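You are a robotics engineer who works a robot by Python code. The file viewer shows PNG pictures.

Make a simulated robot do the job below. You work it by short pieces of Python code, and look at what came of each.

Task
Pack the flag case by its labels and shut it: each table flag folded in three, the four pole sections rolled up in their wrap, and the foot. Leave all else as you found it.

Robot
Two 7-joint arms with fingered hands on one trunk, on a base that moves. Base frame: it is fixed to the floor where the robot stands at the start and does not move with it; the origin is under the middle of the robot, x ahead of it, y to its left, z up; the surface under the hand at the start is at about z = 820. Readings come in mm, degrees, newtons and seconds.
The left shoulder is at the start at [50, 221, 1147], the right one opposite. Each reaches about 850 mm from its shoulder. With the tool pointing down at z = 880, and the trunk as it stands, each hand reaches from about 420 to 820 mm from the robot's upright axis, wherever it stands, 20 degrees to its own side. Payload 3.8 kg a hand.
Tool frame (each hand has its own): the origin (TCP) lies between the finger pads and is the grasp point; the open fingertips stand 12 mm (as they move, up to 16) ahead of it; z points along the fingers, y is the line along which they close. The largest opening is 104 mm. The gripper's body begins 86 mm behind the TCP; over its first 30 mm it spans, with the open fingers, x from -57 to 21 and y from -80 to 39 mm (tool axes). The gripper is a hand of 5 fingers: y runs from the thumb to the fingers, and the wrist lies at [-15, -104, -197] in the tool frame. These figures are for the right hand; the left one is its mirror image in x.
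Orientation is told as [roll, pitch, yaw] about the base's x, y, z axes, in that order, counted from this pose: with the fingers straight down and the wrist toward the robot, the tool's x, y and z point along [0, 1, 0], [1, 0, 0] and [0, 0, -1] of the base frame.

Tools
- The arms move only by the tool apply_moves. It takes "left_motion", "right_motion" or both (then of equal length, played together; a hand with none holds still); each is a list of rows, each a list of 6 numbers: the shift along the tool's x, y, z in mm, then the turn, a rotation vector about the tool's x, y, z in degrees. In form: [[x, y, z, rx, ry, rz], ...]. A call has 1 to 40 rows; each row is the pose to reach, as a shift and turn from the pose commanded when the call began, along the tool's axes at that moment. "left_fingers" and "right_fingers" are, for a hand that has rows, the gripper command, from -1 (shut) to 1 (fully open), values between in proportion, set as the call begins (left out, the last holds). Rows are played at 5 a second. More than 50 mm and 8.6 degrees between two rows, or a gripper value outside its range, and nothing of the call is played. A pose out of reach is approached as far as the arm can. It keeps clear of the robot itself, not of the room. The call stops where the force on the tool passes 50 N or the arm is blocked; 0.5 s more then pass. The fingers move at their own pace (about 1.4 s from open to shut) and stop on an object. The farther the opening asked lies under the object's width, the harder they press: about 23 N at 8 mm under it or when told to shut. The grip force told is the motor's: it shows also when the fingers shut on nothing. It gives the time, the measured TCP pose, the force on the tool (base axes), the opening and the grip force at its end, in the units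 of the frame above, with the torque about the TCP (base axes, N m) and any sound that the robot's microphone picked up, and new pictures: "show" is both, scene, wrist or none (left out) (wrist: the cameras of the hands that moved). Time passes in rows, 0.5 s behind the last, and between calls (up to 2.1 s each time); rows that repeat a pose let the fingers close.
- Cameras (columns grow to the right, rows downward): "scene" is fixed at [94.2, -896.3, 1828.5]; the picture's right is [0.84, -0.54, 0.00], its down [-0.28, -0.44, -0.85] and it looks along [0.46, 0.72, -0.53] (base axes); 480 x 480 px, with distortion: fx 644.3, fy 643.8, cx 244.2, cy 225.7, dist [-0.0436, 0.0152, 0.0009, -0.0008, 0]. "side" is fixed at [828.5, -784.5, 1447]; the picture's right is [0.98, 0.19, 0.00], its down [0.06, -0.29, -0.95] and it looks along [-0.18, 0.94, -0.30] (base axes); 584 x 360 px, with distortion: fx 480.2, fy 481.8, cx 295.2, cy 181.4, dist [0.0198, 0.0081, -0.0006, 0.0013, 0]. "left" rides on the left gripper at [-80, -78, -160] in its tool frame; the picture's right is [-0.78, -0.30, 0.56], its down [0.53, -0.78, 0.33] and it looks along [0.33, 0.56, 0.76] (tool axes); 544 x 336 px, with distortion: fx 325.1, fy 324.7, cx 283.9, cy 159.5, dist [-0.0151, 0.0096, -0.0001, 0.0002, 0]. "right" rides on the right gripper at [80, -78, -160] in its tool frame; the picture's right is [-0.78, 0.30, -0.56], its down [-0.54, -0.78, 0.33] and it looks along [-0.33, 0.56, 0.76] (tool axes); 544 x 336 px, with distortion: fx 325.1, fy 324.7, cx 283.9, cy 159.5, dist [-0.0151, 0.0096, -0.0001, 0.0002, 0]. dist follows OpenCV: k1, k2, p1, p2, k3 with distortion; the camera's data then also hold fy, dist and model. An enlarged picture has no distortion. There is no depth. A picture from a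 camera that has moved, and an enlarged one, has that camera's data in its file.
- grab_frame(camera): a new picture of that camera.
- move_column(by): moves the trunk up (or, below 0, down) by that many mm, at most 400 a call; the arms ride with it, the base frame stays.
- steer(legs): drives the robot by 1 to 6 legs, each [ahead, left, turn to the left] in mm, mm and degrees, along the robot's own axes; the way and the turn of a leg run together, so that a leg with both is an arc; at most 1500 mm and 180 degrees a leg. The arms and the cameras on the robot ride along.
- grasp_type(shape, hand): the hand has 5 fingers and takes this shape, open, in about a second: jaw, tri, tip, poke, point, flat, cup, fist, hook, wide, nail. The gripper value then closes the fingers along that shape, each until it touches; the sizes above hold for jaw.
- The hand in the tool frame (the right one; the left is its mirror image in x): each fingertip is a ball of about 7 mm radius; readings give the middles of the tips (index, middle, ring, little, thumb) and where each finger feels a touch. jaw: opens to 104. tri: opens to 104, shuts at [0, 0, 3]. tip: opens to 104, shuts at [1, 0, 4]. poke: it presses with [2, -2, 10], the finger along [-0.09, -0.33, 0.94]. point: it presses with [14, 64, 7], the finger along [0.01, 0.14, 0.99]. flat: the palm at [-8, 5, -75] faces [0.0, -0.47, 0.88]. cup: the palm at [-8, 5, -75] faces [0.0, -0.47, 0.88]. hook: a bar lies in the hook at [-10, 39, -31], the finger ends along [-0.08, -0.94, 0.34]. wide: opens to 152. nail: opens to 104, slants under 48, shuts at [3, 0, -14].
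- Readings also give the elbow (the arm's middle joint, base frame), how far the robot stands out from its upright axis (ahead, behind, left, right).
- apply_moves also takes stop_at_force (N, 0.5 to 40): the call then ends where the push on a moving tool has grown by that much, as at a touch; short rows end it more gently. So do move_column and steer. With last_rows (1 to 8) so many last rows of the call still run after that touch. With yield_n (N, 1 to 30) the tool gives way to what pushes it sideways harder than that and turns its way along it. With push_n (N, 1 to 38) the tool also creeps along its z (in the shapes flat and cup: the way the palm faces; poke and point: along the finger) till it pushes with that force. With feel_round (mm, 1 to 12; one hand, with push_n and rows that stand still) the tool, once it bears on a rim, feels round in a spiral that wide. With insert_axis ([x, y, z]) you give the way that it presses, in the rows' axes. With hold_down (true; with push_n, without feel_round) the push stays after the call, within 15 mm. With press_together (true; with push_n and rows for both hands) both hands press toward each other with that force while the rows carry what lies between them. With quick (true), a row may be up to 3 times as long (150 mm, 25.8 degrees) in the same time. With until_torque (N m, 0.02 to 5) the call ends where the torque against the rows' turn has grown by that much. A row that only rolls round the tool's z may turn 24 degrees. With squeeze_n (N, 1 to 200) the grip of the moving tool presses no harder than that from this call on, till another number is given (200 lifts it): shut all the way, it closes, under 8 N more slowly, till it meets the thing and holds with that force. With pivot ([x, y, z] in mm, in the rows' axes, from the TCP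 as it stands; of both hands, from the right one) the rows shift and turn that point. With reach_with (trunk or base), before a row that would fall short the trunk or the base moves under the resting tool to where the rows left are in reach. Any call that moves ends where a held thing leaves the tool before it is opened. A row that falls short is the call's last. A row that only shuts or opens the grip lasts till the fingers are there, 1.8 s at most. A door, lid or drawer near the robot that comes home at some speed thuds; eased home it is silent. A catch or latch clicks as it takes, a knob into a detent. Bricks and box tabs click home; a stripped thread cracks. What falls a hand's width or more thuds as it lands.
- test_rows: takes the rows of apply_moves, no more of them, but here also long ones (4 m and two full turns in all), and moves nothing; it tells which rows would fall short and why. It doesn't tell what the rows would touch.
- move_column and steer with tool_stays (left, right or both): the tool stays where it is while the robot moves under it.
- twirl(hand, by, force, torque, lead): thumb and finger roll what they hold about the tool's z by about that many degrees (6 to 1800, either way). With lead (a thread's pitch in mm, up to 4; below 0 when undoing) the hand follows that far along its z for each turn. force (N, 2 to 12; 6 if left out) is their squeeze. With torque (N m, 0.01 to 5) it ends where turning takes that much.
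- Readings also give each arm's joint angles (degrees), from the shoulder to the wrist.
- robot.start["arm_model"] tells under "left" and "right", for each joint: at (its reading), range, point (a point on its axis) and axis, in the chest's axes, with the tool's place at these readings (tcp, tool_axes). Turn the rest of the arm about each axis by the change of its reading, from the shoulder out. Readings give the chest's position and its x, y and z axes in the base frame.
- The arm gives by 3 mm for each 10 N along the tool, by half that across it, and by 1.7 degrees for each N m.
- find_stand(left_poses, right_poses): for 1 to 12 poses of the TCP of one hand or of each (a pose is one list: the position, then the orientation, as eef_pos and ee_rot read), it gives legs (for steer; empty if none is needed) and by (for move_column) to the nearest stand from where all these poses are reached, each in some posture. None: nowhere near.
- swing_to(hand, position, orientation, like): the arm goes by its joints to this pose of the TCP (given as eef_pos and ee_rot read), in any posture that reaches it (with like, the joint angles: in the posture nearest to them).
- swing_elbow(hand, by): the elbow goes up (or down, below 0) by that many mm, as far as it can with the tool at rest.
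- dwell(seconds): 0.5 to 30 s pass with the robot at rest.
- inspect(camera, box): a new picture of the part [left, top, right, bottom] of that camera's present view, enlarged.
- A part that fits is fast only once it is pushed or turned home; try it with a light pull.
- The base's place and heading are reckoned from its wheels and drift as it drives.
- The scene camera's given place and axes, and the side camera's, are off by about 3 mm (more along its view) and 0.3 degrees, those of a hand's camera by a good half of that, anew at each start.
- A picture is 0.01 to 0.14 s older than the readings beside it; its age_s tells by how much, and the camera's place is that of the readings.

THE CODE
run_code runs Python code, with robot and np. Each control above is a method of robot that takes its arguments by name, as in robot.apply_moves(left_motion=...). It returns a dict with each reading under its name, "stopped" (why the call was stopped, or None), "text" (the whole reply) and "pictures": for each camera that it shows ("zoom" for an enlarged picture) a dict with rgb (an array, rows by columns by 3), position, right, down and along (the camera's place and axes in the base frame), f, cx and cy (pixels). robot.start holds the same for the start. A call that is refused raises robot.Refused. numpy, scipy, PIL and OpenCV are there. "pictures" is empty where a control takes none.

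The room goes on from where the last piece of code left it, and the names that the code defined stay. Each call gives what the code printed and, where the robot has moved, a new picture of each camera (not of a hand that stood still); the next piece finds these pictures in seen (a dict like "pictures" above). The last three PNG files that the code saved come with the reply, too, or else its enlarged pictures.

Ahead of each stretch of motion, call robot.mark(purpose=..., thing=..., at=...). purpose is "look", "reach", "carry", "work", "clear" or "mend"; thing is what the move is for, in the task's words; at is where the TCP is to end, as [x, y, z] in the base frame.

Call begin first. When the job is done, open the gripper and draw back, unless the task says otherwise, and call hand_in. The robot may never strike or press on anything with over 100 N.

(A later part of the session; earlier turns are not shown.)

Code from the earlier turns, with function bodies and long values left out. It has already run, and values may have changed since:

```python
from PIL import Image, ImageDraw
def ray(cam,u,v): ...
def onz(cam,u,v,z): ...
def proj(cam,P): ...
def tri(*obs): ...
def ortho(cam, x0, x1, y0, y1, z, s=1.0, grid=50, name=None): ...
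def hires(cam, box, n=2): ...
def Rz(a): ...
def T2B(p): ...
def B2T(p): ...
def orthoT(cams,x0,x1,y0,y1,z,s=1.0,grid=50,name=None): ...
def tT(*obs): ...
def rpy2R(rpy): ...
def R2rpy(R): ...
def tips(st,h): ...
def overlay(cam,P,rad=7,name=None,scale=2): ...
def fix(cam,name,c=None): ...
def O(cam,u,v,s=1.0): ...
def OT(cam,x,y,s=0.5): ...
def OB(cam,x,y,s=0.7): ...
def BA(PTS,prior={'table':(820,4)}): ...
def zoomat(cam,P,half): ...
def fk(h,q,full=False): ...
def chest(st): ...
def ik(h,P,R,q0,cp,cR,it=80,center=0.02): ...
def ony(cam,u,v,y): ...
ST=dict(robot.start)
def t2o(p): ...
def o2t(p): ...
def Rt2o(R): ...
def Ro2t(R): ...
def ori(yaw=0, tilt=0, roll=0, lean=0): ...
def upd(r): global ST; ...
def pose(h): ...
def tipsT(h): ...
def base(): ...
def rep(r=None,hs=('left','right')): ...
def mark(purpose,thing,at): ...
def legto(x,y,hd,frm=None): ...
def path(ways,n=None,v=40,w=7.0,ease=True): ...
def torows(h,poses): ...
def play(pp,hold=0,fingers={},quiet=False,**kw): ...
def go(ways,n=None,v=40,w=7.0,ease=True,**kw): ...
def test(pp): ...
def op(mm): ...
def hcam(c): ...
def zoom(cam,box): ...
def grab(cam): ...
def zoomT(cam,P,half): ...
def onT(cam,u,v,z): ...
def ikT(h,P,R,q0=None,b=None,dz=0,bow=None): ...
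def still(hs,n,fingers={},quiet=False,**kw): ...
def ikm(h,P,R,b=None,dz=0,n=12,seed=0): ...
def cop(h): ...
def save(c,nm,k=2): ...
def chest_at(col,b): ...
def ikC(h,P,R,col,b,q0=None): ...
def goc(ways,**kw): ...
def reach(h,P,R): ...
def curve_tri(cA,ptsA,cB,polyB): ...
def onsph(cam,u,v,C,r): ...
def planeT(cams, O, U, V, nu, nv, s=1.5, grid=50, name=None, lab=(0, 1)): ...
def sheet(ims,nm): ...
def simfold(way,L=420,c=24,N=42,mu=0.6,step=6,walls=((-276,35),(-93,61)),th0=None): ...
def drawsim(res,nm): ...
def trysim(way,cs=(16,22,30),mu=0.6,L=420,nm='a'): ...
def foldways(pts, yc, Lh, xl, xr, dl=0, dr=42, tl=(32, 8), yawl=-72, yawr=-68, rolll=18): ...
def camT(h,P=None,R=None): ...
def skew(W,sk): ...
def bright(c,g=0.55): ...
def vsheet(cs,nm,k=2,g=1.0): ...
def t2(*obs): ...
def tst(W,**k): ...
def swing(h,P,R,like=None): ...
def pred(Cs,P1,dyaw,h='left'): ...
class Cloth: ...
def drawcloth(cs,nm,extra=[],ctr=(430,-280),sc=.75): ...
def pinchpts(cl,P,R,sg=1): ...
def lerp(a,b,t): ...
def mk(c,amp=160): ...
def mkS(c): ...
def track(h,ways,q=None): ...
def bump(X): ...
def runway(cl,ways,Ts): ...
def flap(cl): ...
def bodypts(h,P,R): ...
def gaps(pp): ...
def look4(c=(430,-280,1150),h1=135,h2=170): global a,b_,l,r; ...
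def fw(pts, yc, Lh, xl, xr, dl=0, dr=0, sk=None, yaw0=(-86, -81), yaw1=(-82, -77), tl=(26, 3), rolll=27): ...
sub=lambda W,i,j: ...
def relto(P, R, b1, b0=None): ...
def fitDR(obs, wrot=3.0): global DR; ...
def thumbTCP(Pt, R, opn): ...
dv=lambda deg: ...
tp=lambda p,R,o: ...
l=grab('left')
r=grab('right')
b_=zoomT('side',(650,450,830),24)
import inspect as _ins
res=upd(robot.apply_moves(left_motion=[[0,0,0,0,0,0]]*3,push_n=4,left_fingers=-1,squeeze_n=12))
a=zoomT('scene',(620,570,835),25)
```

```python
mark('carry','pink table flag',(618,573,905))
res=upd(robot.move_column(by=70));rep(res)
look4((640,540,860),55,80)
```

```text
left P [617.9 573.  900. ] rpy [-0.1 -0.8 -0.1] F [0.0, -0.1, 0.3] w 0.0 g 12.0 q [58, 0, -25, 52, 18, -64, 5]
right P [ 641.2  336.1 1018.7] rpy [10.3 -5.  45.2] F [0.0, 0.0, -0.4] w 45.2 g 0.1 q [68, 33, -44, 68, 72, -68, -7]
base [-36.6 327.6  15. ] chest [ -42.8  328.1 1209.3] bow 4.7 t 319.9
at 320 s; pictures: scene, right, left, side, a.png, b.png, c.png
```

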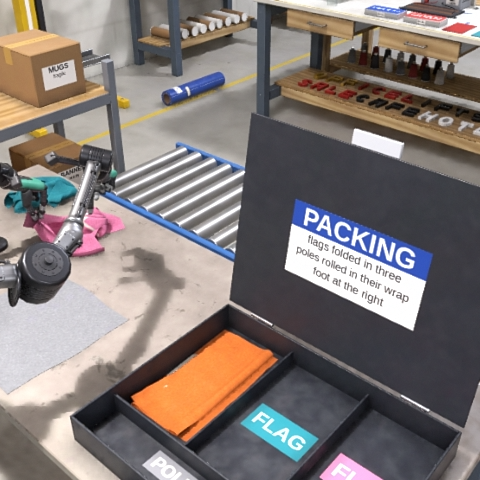

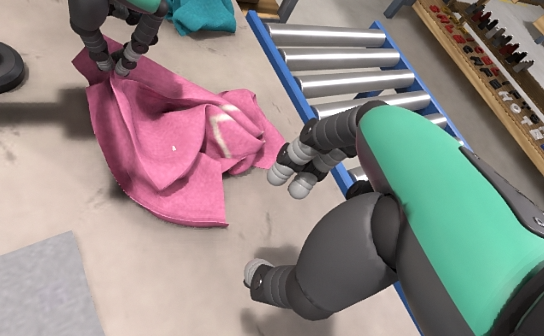

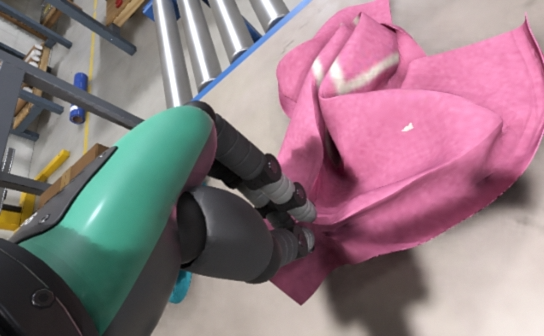

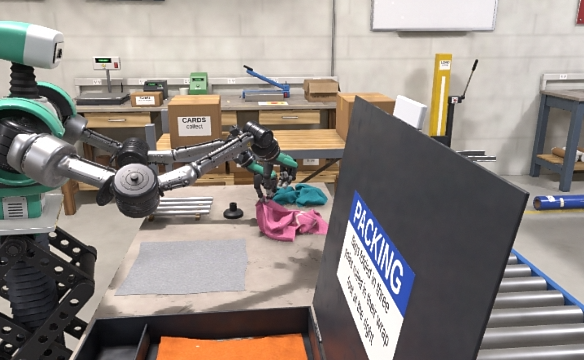

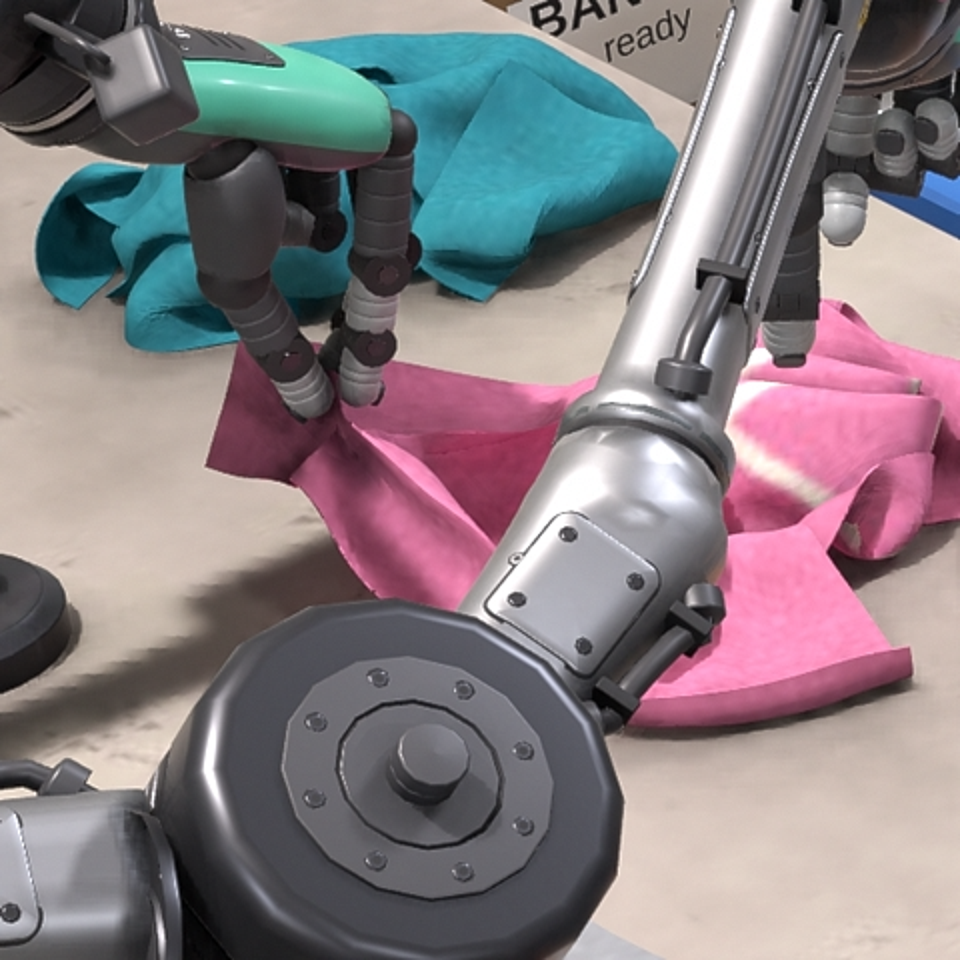

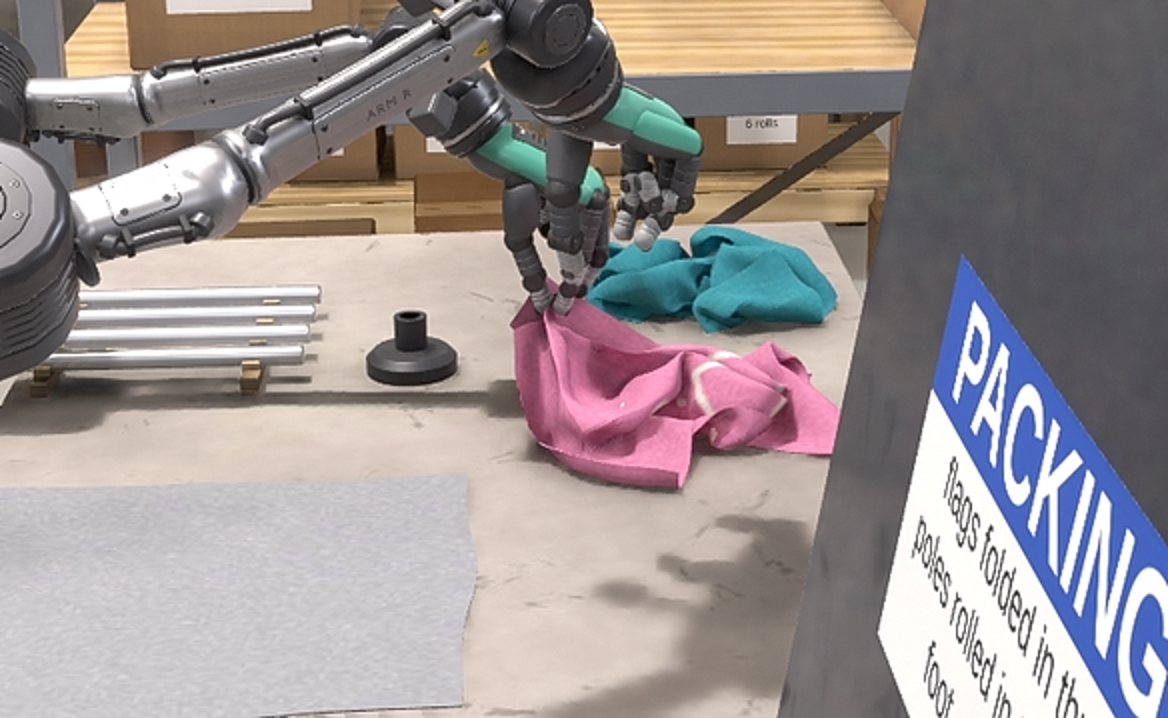

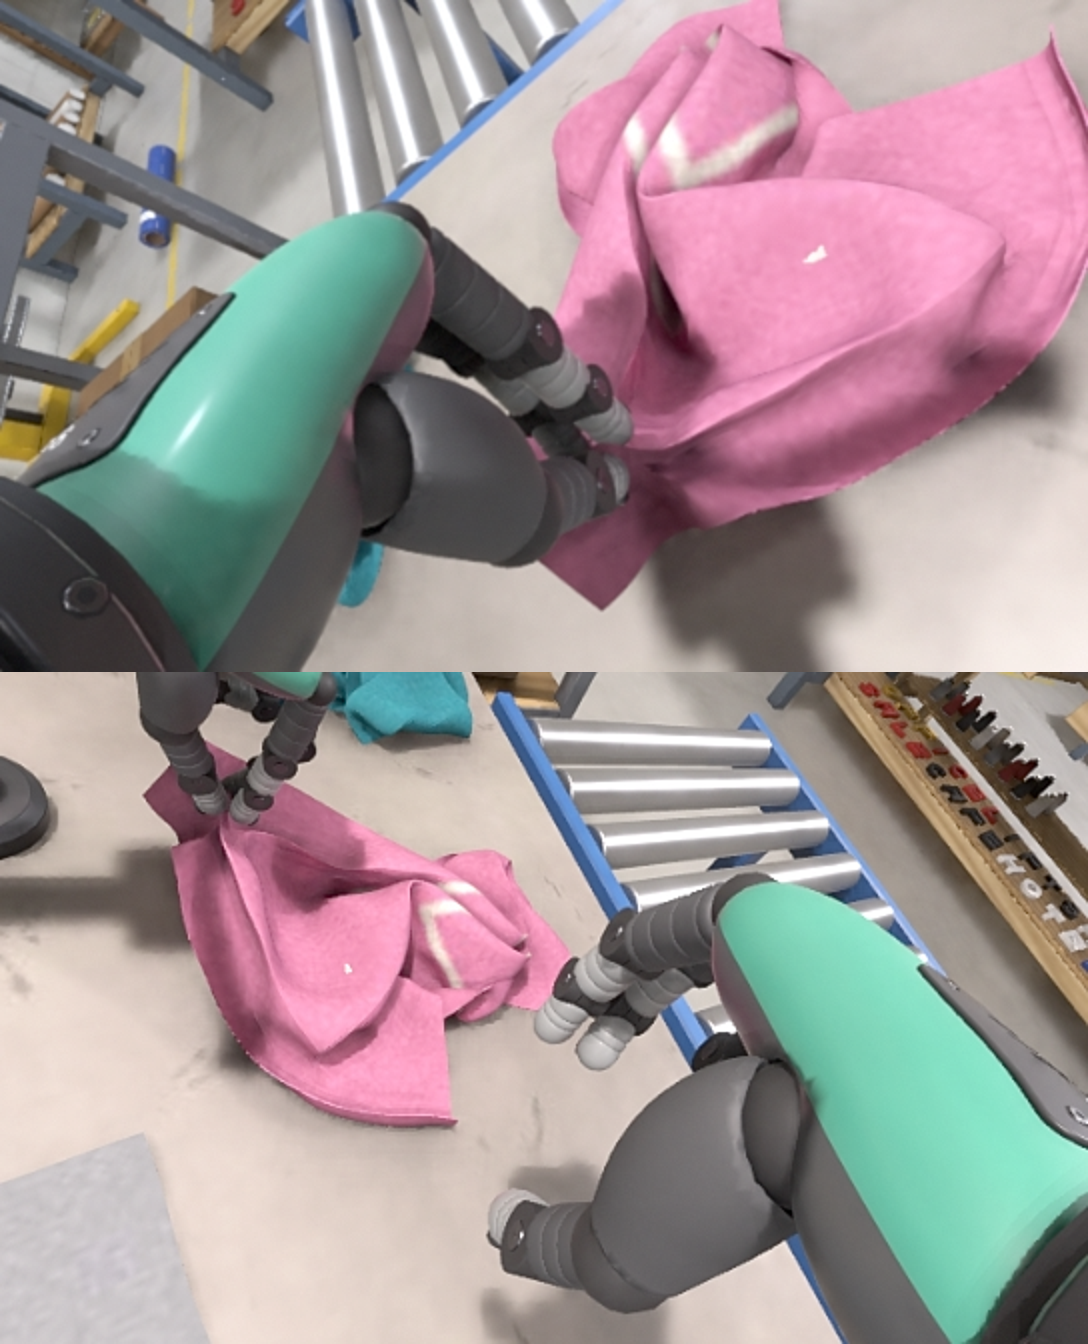

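```python
W={'left':[((606,545,1020),ori(-10,0,8)),((575,480,1195),ori(-38,0,32))],
   'right':[((580,315,1010),ori(10,0,35)),((510,365,975),ori(-35,0,65))]}
pp=path(W,v=30,w=7);print(gaps(pp),len(pp['left']));print(tst(W,v=30,w=7))
print(track('right',W['right']),track('left',W['left']))
mark('carry','pink table flag',(575,480,1195))
res=goc(W,v=30,w=7,hold=2)
print(o2t(np.array(ST['right_elbow'])).round())
look4((610,480,1000),95,120)
```

```text
[152, 154, 157, 157, 150, 143, 137, 132, 128, 124, 122, 123, 127, 135, 145, 150] 16
every row is in reach
([2, 11, -19, 124, -18, -53, 101], 0, array([ 80.,  85., 917.])) ([105, 16, -77, 75, 64, -73, -3], 0, array([ 199.,  675., 1265.]))
  | left_mean force: [0.24, 0.05, -0.09]
  | right_mean force: [-0.16, -0.49, 0.09]
  | left joints allow a turn about the tool's z of: [50.0, -120.0]
  | right joints allow a turn about the tool's z of: [110.0, -330.0]
left P [ 576.3  482.6 1195. ] rpy [ 31.8  -0.2 -38. ] F [0.4, -0.1, -0.7] w 0.0 g 11.7 q [82, 2, -40, 74, 32, -90, -20]
right P [511.1 363.6 976.3] rpy [ 65.1  -0.4 -35. ] F [0.9, 1.0, -0.3] w 45.2 g 0.1 q [9, 26, -28, 124, -18, -58, 118]
base [-36.5 327.6  15. ] chest [ -41.7  328.3 1209.3] bow 4.8 t 324.0
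[128.  24. 942.]
at 325 s; pictures: scene, right, left, side, a.png, b.png, c.png
```

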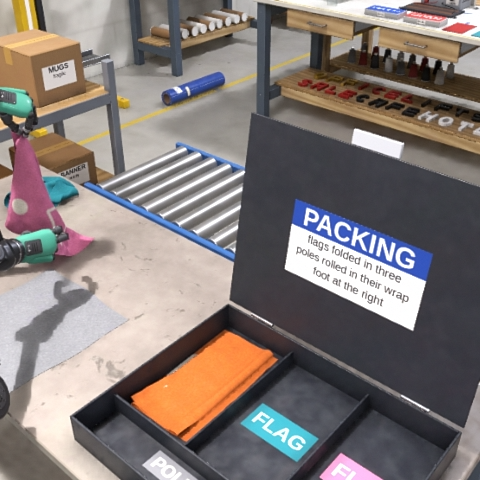

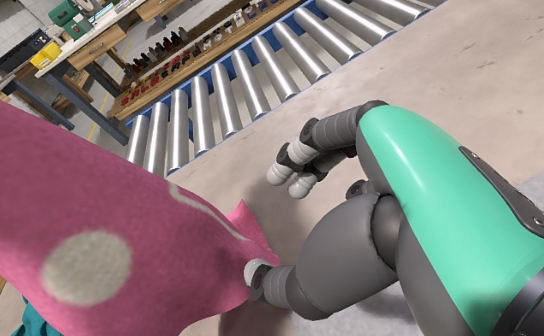

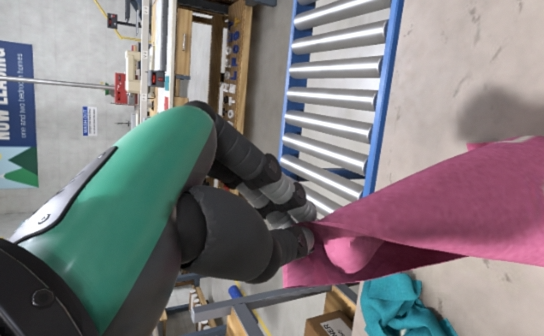

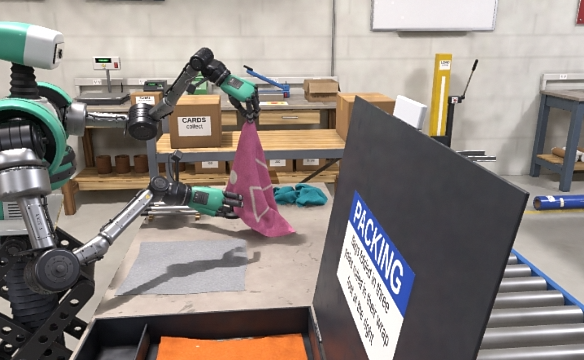

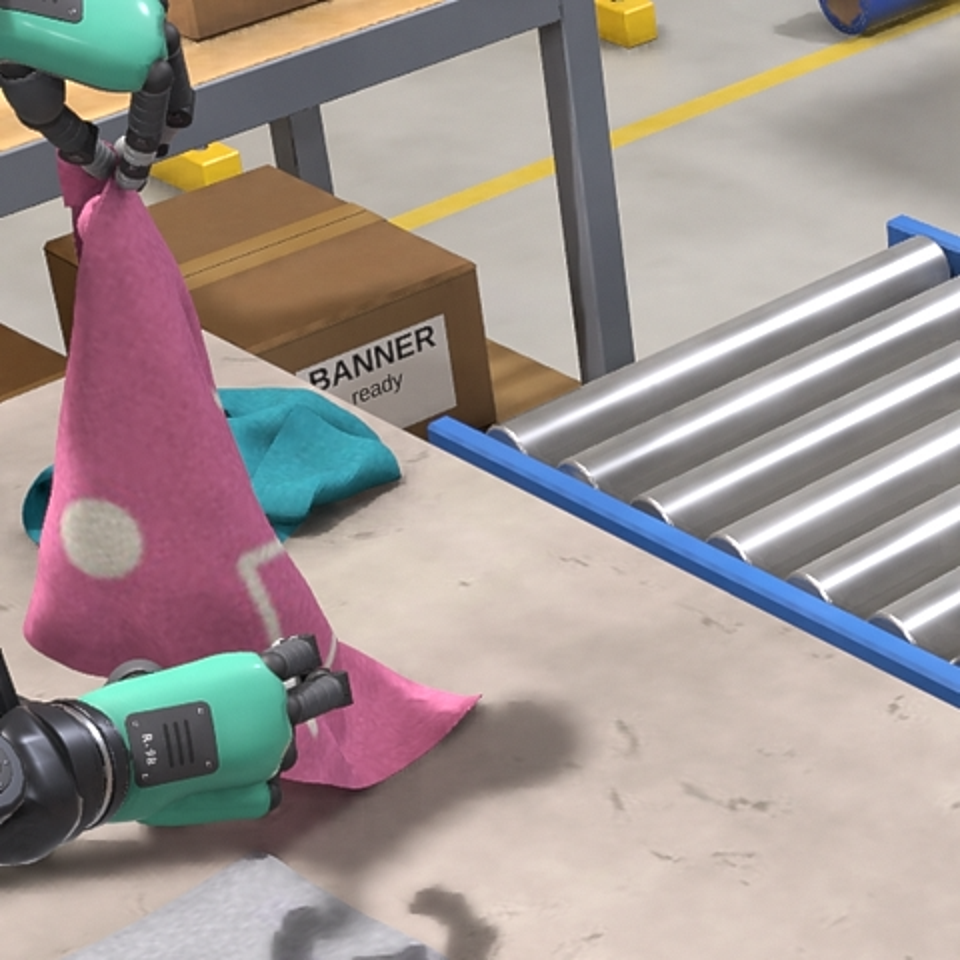

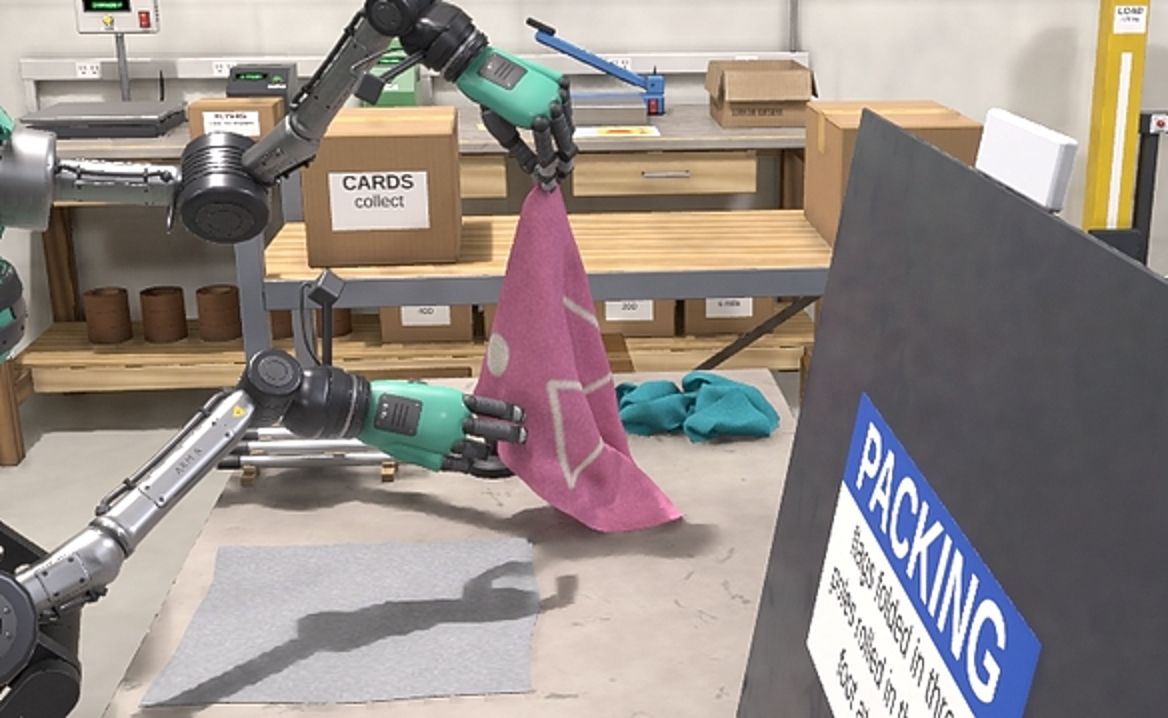

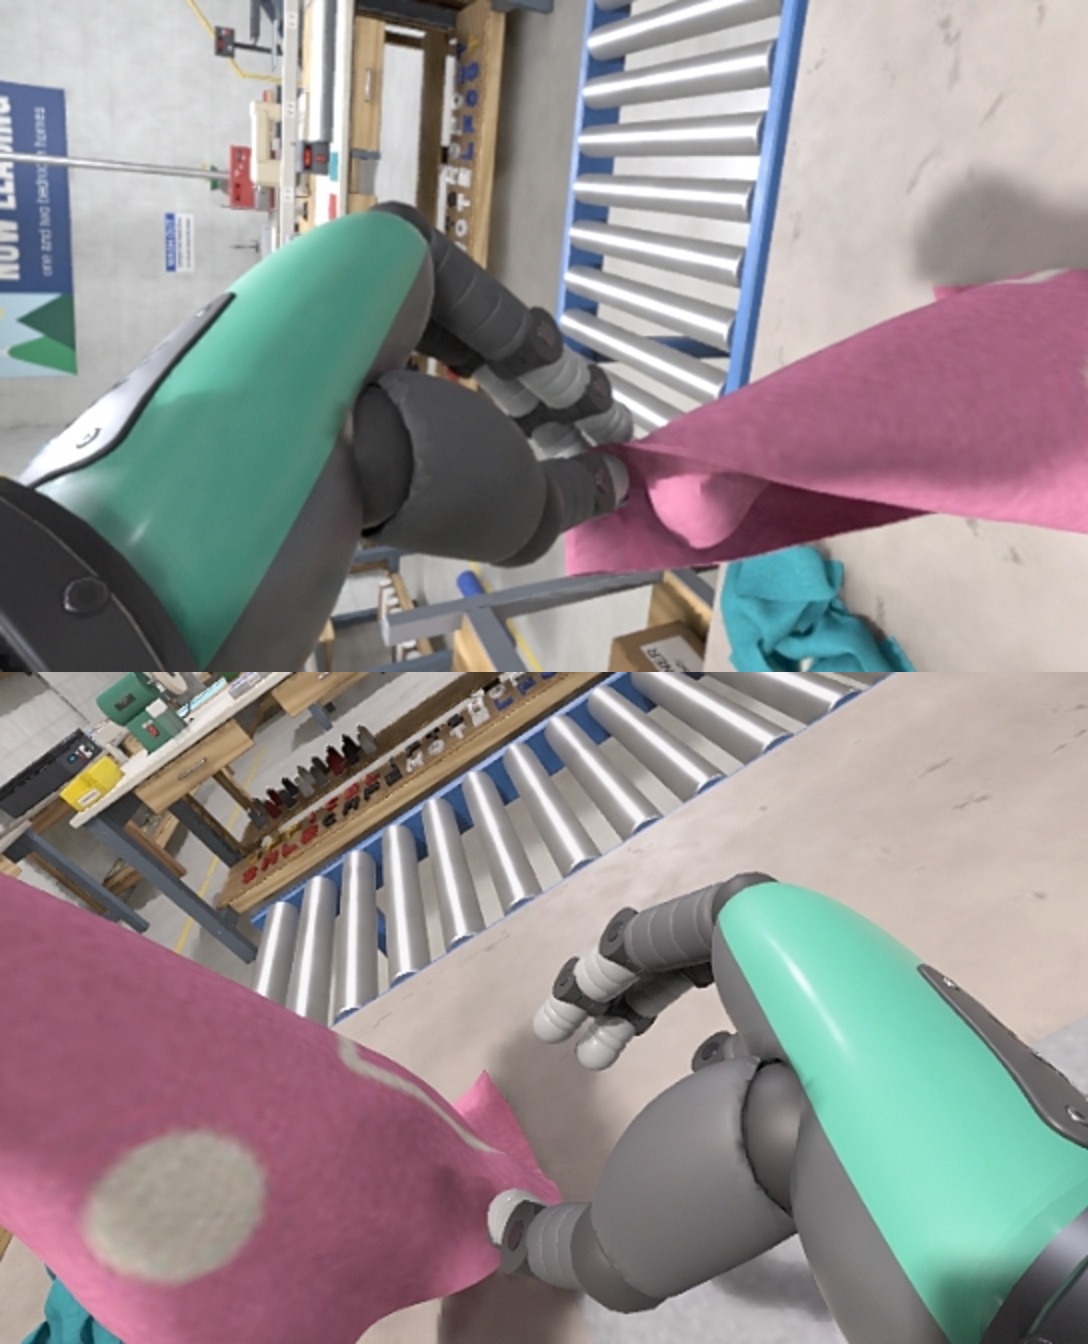

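```python
print('tip',t2((a,481,695),(b_,682,518)), t2((a,481,695),(r,485,1072-672)))
print('circle',t2((a,102,538),(b_,498,354),(r,175,1207-672)))
print('house corner',t2((a,245,566),(b_,553,385)))
polyB=[(470,405),(480,435),(500,465),(520,481),(560,510),(585,526),(605,531),(640,528),(682,518)]
ptsA=[(25,635),(45,655),(75,668),(105,676),(283,778),(320,785),(362,789),(400,772),(440,738),(481,695)]
c=curve_tri(a,ptsA,b_,polyB);print(c)
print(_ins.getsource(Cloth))
```

```text
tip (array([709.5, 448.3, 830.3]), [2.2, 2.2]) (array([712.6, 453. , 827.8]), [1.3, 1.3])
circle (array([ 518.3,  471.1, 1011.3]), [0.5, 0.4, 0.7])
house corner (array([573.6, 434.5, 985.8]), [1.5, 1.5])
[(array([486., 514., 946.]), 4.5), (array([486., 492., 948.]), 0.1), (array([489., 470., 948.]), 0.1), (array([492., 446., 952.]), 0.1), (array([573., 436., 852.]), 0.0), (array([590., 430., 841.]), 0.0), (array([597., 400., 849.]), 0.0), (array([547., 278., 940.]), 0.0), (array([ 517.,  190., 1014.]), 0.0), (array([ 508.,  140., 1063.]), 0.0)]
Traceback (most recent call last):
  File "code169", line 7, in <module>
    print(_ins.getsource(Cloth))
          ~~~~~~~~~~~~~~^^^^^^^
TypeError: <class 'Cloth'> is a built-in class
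at 325 s; pictures: none, as the robot has not moved
```

```python
z=zoom('left',[270,170,544,336]);save(bright(z,.8),'a')
print(camT(l) if False else '', o2t(np.array(l['position'])).round())
```

```text
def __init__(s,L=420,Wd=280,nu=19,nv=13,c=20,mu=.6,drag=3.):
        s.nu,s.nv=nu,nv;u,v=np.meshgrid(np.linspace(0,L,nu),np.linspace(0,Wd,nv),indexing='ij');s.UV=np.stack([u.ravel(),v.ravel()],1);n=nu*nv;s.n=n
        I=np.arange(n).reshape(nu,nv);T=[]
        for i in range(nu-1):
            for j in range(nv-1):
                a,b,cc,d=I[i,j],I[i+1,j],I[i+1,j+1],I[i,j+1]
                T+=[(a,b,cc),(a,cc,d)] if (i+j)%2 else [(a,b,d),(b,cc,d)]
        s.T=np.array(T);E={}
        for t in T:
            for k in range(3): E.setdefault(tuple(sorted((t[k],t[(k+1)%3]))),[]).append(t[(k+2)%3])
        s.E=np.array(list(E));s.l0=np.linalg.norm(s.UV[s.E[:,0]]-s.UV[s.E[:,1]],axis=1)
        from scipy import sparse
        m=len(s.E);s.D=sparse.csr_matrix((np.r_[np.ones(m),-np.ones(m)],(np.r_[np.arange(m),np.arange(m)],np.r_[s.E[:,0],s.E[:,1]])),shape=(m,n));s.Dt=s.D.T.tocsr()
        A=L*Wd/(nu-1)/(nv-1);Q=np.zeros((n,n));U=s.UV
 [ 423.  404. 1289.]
at 327 s; pictures: a.png
```

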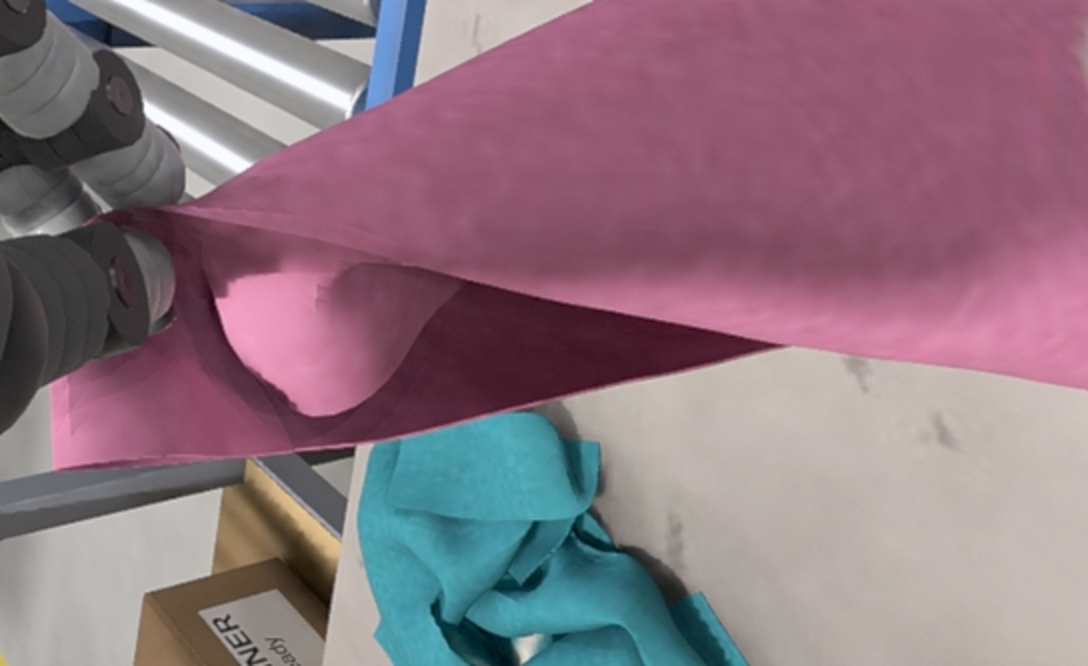

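```python
def ray(c,u,v):
    p0=onT(c,u/2,v/2,900.);p1=onT(c,u/2,v/2,1000.);C=o2t(np.array(c['position'])) if c is not a and c is not b_ else None
    return p0,p1
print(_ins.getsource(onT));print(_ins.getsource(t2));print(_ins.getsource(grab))
print('P1',t2((a,58,158),(z,55,470)),t2((a,66,205),(z,55,470)))
for uv in [(55,470),(380,440),(600,388),(790,345)]:
    print(uv,[onT(z,uv[0]/2,uv[1]/2,zz).round().tolist() for zz in (1200,1150,1100,1050,1000)])
```

```text
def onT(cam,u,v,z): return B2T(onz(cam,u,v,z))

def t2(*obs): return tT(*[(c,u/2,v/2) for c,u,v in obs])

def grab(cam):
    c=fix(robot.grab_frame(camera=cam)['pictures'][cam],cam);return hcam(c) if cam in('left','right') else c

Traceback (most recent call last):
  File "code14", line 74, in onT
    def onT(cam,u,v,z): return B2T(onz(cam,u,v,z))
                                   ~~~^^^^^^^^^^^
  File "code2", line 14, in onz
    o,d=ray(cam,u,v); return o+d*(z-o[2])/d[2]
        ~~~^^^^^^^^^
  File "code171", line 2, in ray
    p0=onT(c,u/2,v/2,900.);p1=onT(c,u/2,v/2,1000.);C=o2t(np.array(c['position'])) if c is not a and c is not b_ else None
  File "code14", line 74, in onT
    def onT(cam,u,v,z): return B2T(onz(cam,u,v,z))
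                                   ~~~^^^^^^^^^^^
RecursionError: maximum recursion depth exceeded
at 327 s; pictures: none, as the robot has not moved
```

```python
import linecache,re
src={}
for k in list(linecache.cache):
    if re.fullmatch(r'code\d+',k): src[k]=''.join(linecache.cache[k][2])
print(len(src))
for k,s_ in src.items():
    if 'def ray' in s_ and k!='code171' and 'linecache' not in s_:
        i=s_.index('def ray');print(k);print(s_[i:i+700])
```

```text
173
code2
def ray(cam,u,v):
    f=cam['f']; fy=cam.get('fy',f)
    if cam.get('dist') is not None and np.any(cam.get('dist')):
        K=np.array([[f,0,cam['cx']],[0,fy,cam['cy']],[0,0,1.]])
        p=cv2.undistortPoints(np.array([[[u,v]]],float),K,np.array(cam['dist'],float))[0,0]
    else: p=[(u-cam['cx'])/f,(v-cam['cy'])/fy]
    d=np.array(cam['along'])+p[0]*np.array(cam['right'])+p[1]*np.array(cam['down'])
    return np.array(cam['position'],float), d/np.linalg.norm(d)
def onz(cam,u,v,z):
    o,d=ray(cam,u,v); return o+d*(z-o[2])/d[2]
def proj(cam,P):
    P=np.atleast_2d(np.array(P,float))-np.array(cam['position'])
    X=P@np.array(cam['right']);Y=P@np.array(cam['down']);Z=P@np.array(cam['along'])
at 327 s; pictures: none, as the robot has not moved
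```

```python
s_=src['code2'];i=s_.index('def ray');j=s_.index('def onz');exec(s_[i:j])
print('P1',t2((a,58,158),(z,55,470)),t2((a,66,205),(z,55,470)))
for uv in [(55,470),(380,440),(600,388),(790,345)]:
    print(uv,[onT(z,uv[0]/2,uv[1]/2,zz).round().tolist() for zz in (1200,1150,1100,1050,1000)])
```

```text
P1 (array([ 563.9,  519.3, 1194.9]), [5.6, 5.6]) (array([ 566.9,  521.8, 1180.4]), [16.9, 16.9])
(55, 470) [[566.0, 520.0, 1200.0], [648.0, 582.0, 1150.0], [730.0, 644.0, 1100.0], [812.0, 706.0, 1050.0], [894.0, 768.0, 1000.0]]
(380, 440) [[505.0, 478.0, 1200.0], [553.0, 517.0, 1150.0], [600.0, 555.0, 1100.0], [648.0, 594.0, 1050.0], [696.0, 632.0, 1000.0]]
(600, 388) [[483.0, 460.0, 1200.0], [518.0, 488.0, 1150.0], [553.0, 516.0, 1100.0], [588.0, 545.0, 1050.0], [623.0, 573.0, 1000.0]]
(790, 345) [[469.0, 449.0, 1200.0], [496.0, 471.0, 1150.0], [523.0, 493.0, 1100.0], [551.0, 515.0, 1050.0], [578.0, 537.0, 1000.0]]
at 327 s; pictures: none, as the robot has not moved
```

```python
for k in sorted(src,key=lambda s:int(s[4:])):
    if 'Cloth(' in src[k] and 'linecache' not in src[k]: last=k
print(last);print(src[last][:3000])
try:
    import matplotlib;print('mpl')
except Exception as e: print(e)
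```

```text
code116
wr={}
for c in (15,19):
    cl=mkS(c) if False else Cloth(c=c,drag=5.)
    Rw=ori(-15,-25,0);uv=cl.UV-[24,17];cl.X=P0+uv[:,:1]*Rw[:,2]+uv[:,1:]*Rw[:,0]+Rw[:,1]*((uv[:,1:]/280)**2*20)
    hp=pinchpts(cl,P0,Rw);cl.run(4,lambda t:hp);cl.cur=(P0,Rw);cl.drag=3;wr[c]=cl;print(c,flap(cl))
drawcloth([(cl.X,cl) for cl in wr.values()],'a',extra=[C])
for c,c0 in wr.items():
  for tl,rl in ((0,0),(15,0),(35,0),(-25,-30),(-25,-60),(0,-40),(20,-40),(-25,30),(10,30)):
    cl=copy.deepcopy(c0);runway(cl,[(P0,ori(-15,tl,rl))],[1.5]);cl.run(1.5,lambda t:pinchpts(cl,*cl.cur));f=flap(cl);print(c,tl,rl,(f[0]-P0).round(),f[1:])
No module named 'matplotlib'
at 327 s; pictures: none, as the robot has not moved
```

```python
import copy,time
def dbl(cl,P,R,g=1.,sg=-1):
    nv=cl.nv;du=cl.UV[nv,0];dvv=cl.UV[1,1];ix=[];Y=[]
    an=np.radians(72)*g
    for j in (1,2):
        lat=sg*(j*dvv-30)*R[:,0]
        for i,(yy,zz) in zip((1,2,3),((-du*np.cos(an),8),(0,8-du*np.sin(an)),(du*np.cos(an),8))):
            ix.append(i*nv+j);Y.append(P+lat+yy*R[:,1]+zz*R[:,2])
    return np.array(ix),np.array(Y)
def runw(cl,ways,Ts,pin,settle=1.2):
    cur=cl.cur
    for w,T in zip(ways,Ts):
        cl.run(T,lambda t:pin(cl,*lerp(cur,w,t)));cur=w
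    cl.cur=cur;cl.run(settle,lambda t:pin(cl,*cur))
def ovl(cl,cams,nm):
    ims=[]
    for c in cams:
        I=Image.fromarray(c['rgb']).resize((c['rgb'].shape[1]*2,c['rgb'].shape[0]*2),Image.BICUBIC);D=ImageDraw.Draw(I)
        G=((proj(c,T2B(cl.X))+.5)*2).reshape(cl.nu,cl.nv,2)
        for i in range(cl.nu): D.line([tuple(p) for p in G[i]],fill=(255,255,255))
        for e,col in((G[0],'red'),(G[:,-1],'blue'),(G[:,0],'green'),(G[-1],'black')): D.line([tuple(p) for p in e],fill=col,width=3)
        ims.append(I.resize((int(I.width*700/I.height),700)))
    S=Image.new('RGB',(sum(i.width for i in ims),700));x=0
    for I in ims: S.paste(I,(x,0));x+=I.width
    S.save(nm+'.png')
t0=time.time();PK={}
for c in (15,19):
    cl=Cloth(L=447,Wd=295,nu=21,nv=14,c=c,mu=.7);cl.floor=lambda X:np.full(len(X),822.)
    P0=np.array([618,573,830.]);R0=ori(0,0,0)
    cl.X=np.c_[P0[0]-44.7+cl.UV[:,0],P0[1]+30-cl.UV[:,1],np.full(cl.n,822.)+np.random.default_rng(0).random(cl.n)]
    cl.run(1,lambda t:dbl(cl,P0,R0,t));cl.cur=(P0,R0)
    runw(cl,[(np.array([618,573,900.]),R0),(np.array([606,545,1020.]),ori(-10,0,8)),pose('left')],[.8,1.2,2],dbl)
    PK[c]=cl;print(c,flap(cl),cl.X[-1].round(),time.time()-t0)
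ovl(PK[15],[a,b_],'a');ovl(PK[19],[a,b_],'b');drawcloth([(cl.X,cl) for cl in PK.values()],'c',ctr=(600,480))
```

```text
15 (array([569., 472., 957.]), -101, 42) [723. 380. 822.] 3.9971885681152344
19 (array([570., 489., 957.]), -27, 40) [727. 386. 822.] 7.815161466598511
at 327 s; pictures: a.png, b.png, c.png
```

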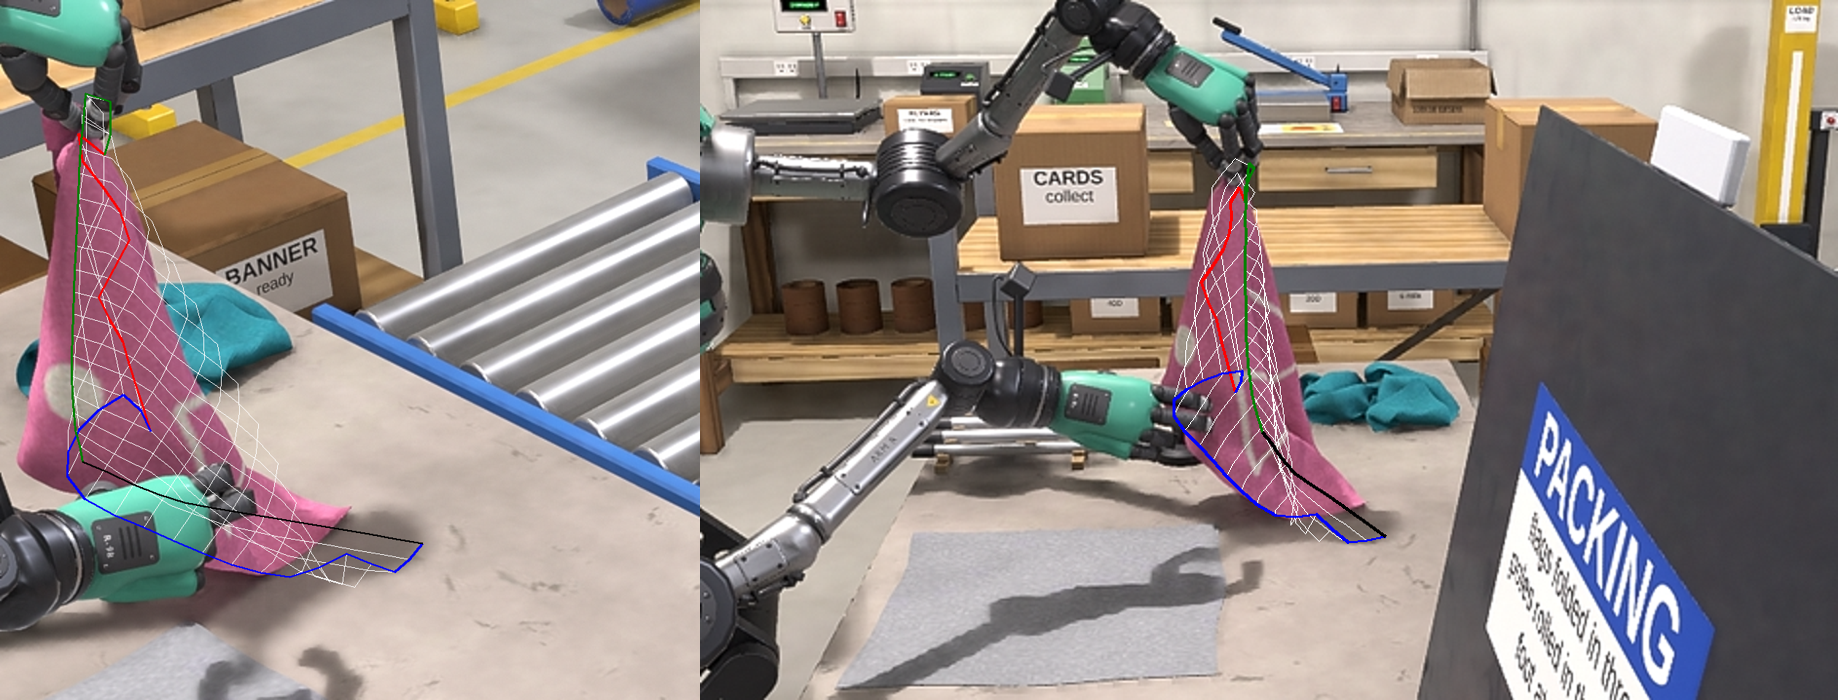

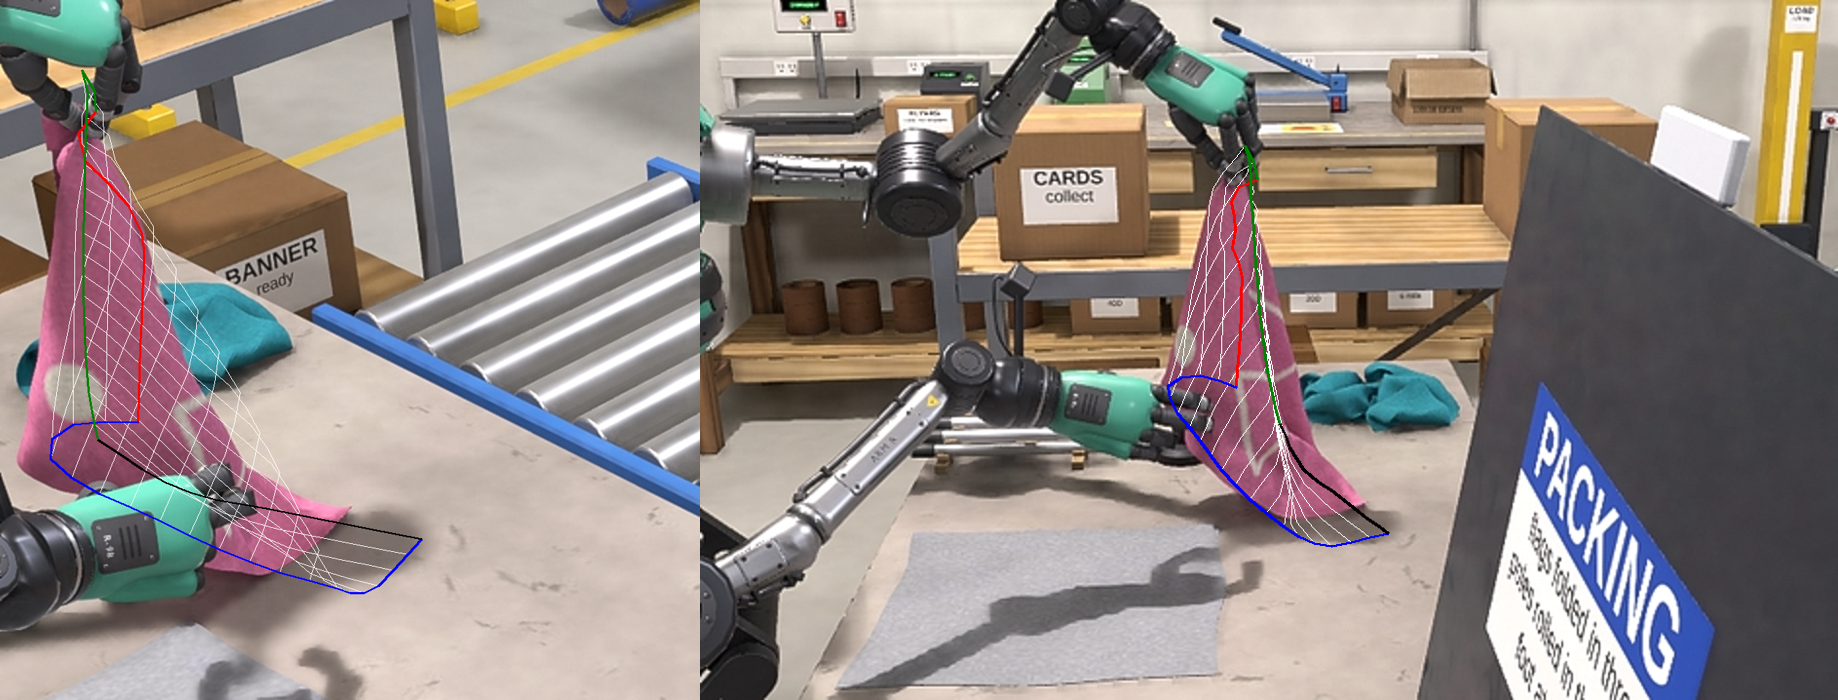

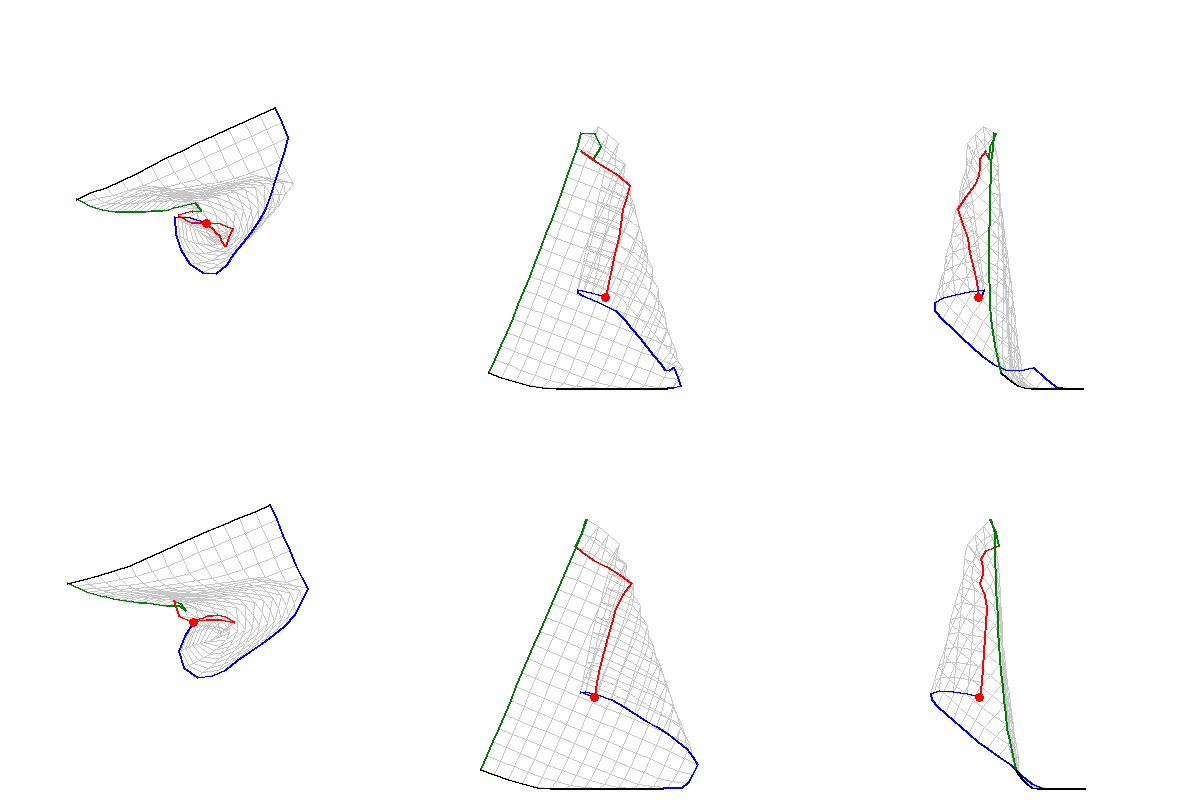

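```python
def dbl2(cl,P,R,g=1.,sg=-1):
    nv=cl.nv;du=cl.UV[nv,0];dvv=cl.UV[1,1];ix=[];Y=[]
    an=np.radians(50)*g
    for j,rows in ((1,(1,2,3)),(2,(2,))):
        lat=sg*(j*dvv-30)*R[:,0]
        for i in rows:
            yy,zz={1:(-du*np.cos(an),12),2:(0,12-du*np.sin(an)),3:(du*np.cos(an),12)}[i]
            ix.append(i*nv+j);Y.append(P+lat+yy*R[:,1]+zz*R[:,2])
    return np.array(ix),np.array(Y)
PK={}
for c in (19,22,25):
    cl=Cloth(L=447,Wd=295,nu=21,nv=14,c=c,mu=.7);cl.floor=lambda X:np.full(len(X),822.)
    P0=np.array([618,573,834.]);R0=ori(0,0,0)
    cl.X=np.c_[P0[0]-44.7+cl.UV[:,0],P0[1]+30-cl.UV[:,1],np.full(cl.n,822.)+np.random.default_rng(0).random(cl.n)]
    cl.run(1,lambda t:dbl2(cl,P0,R0,t));cl.cur=(P0,R0)
    runw(cl,[(np.array([618,573,900.]),R0),(np.array([606,545,1020.]),ori(-10,0,8)),(np.array([585,440,1195.]),ori(-38,0,32)),pose('left')],[.8,1.2,2,.6],dbl2)
    PK[c]=cl;print(c,flap(cl),cl.X[-1].round())
ovl(PK[22],[a,b_],'a');ovl(PK[25],[a,b_],'b');drawcloth([(cl.X,cl) for cl in PK.values()],'c',ctr=(600,480))
```

```text
19 (array([560., 501., 947.]), -11, 44) [739. 376. 822.]
22 (array([567., 510., 950.]), 9, 45) [739. 370. 822.]
25 (array([562., 536., 958.]), 56, 52) [738. 369. 822.]
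at 327 s; pictures: a.png, b.png, c.png
```

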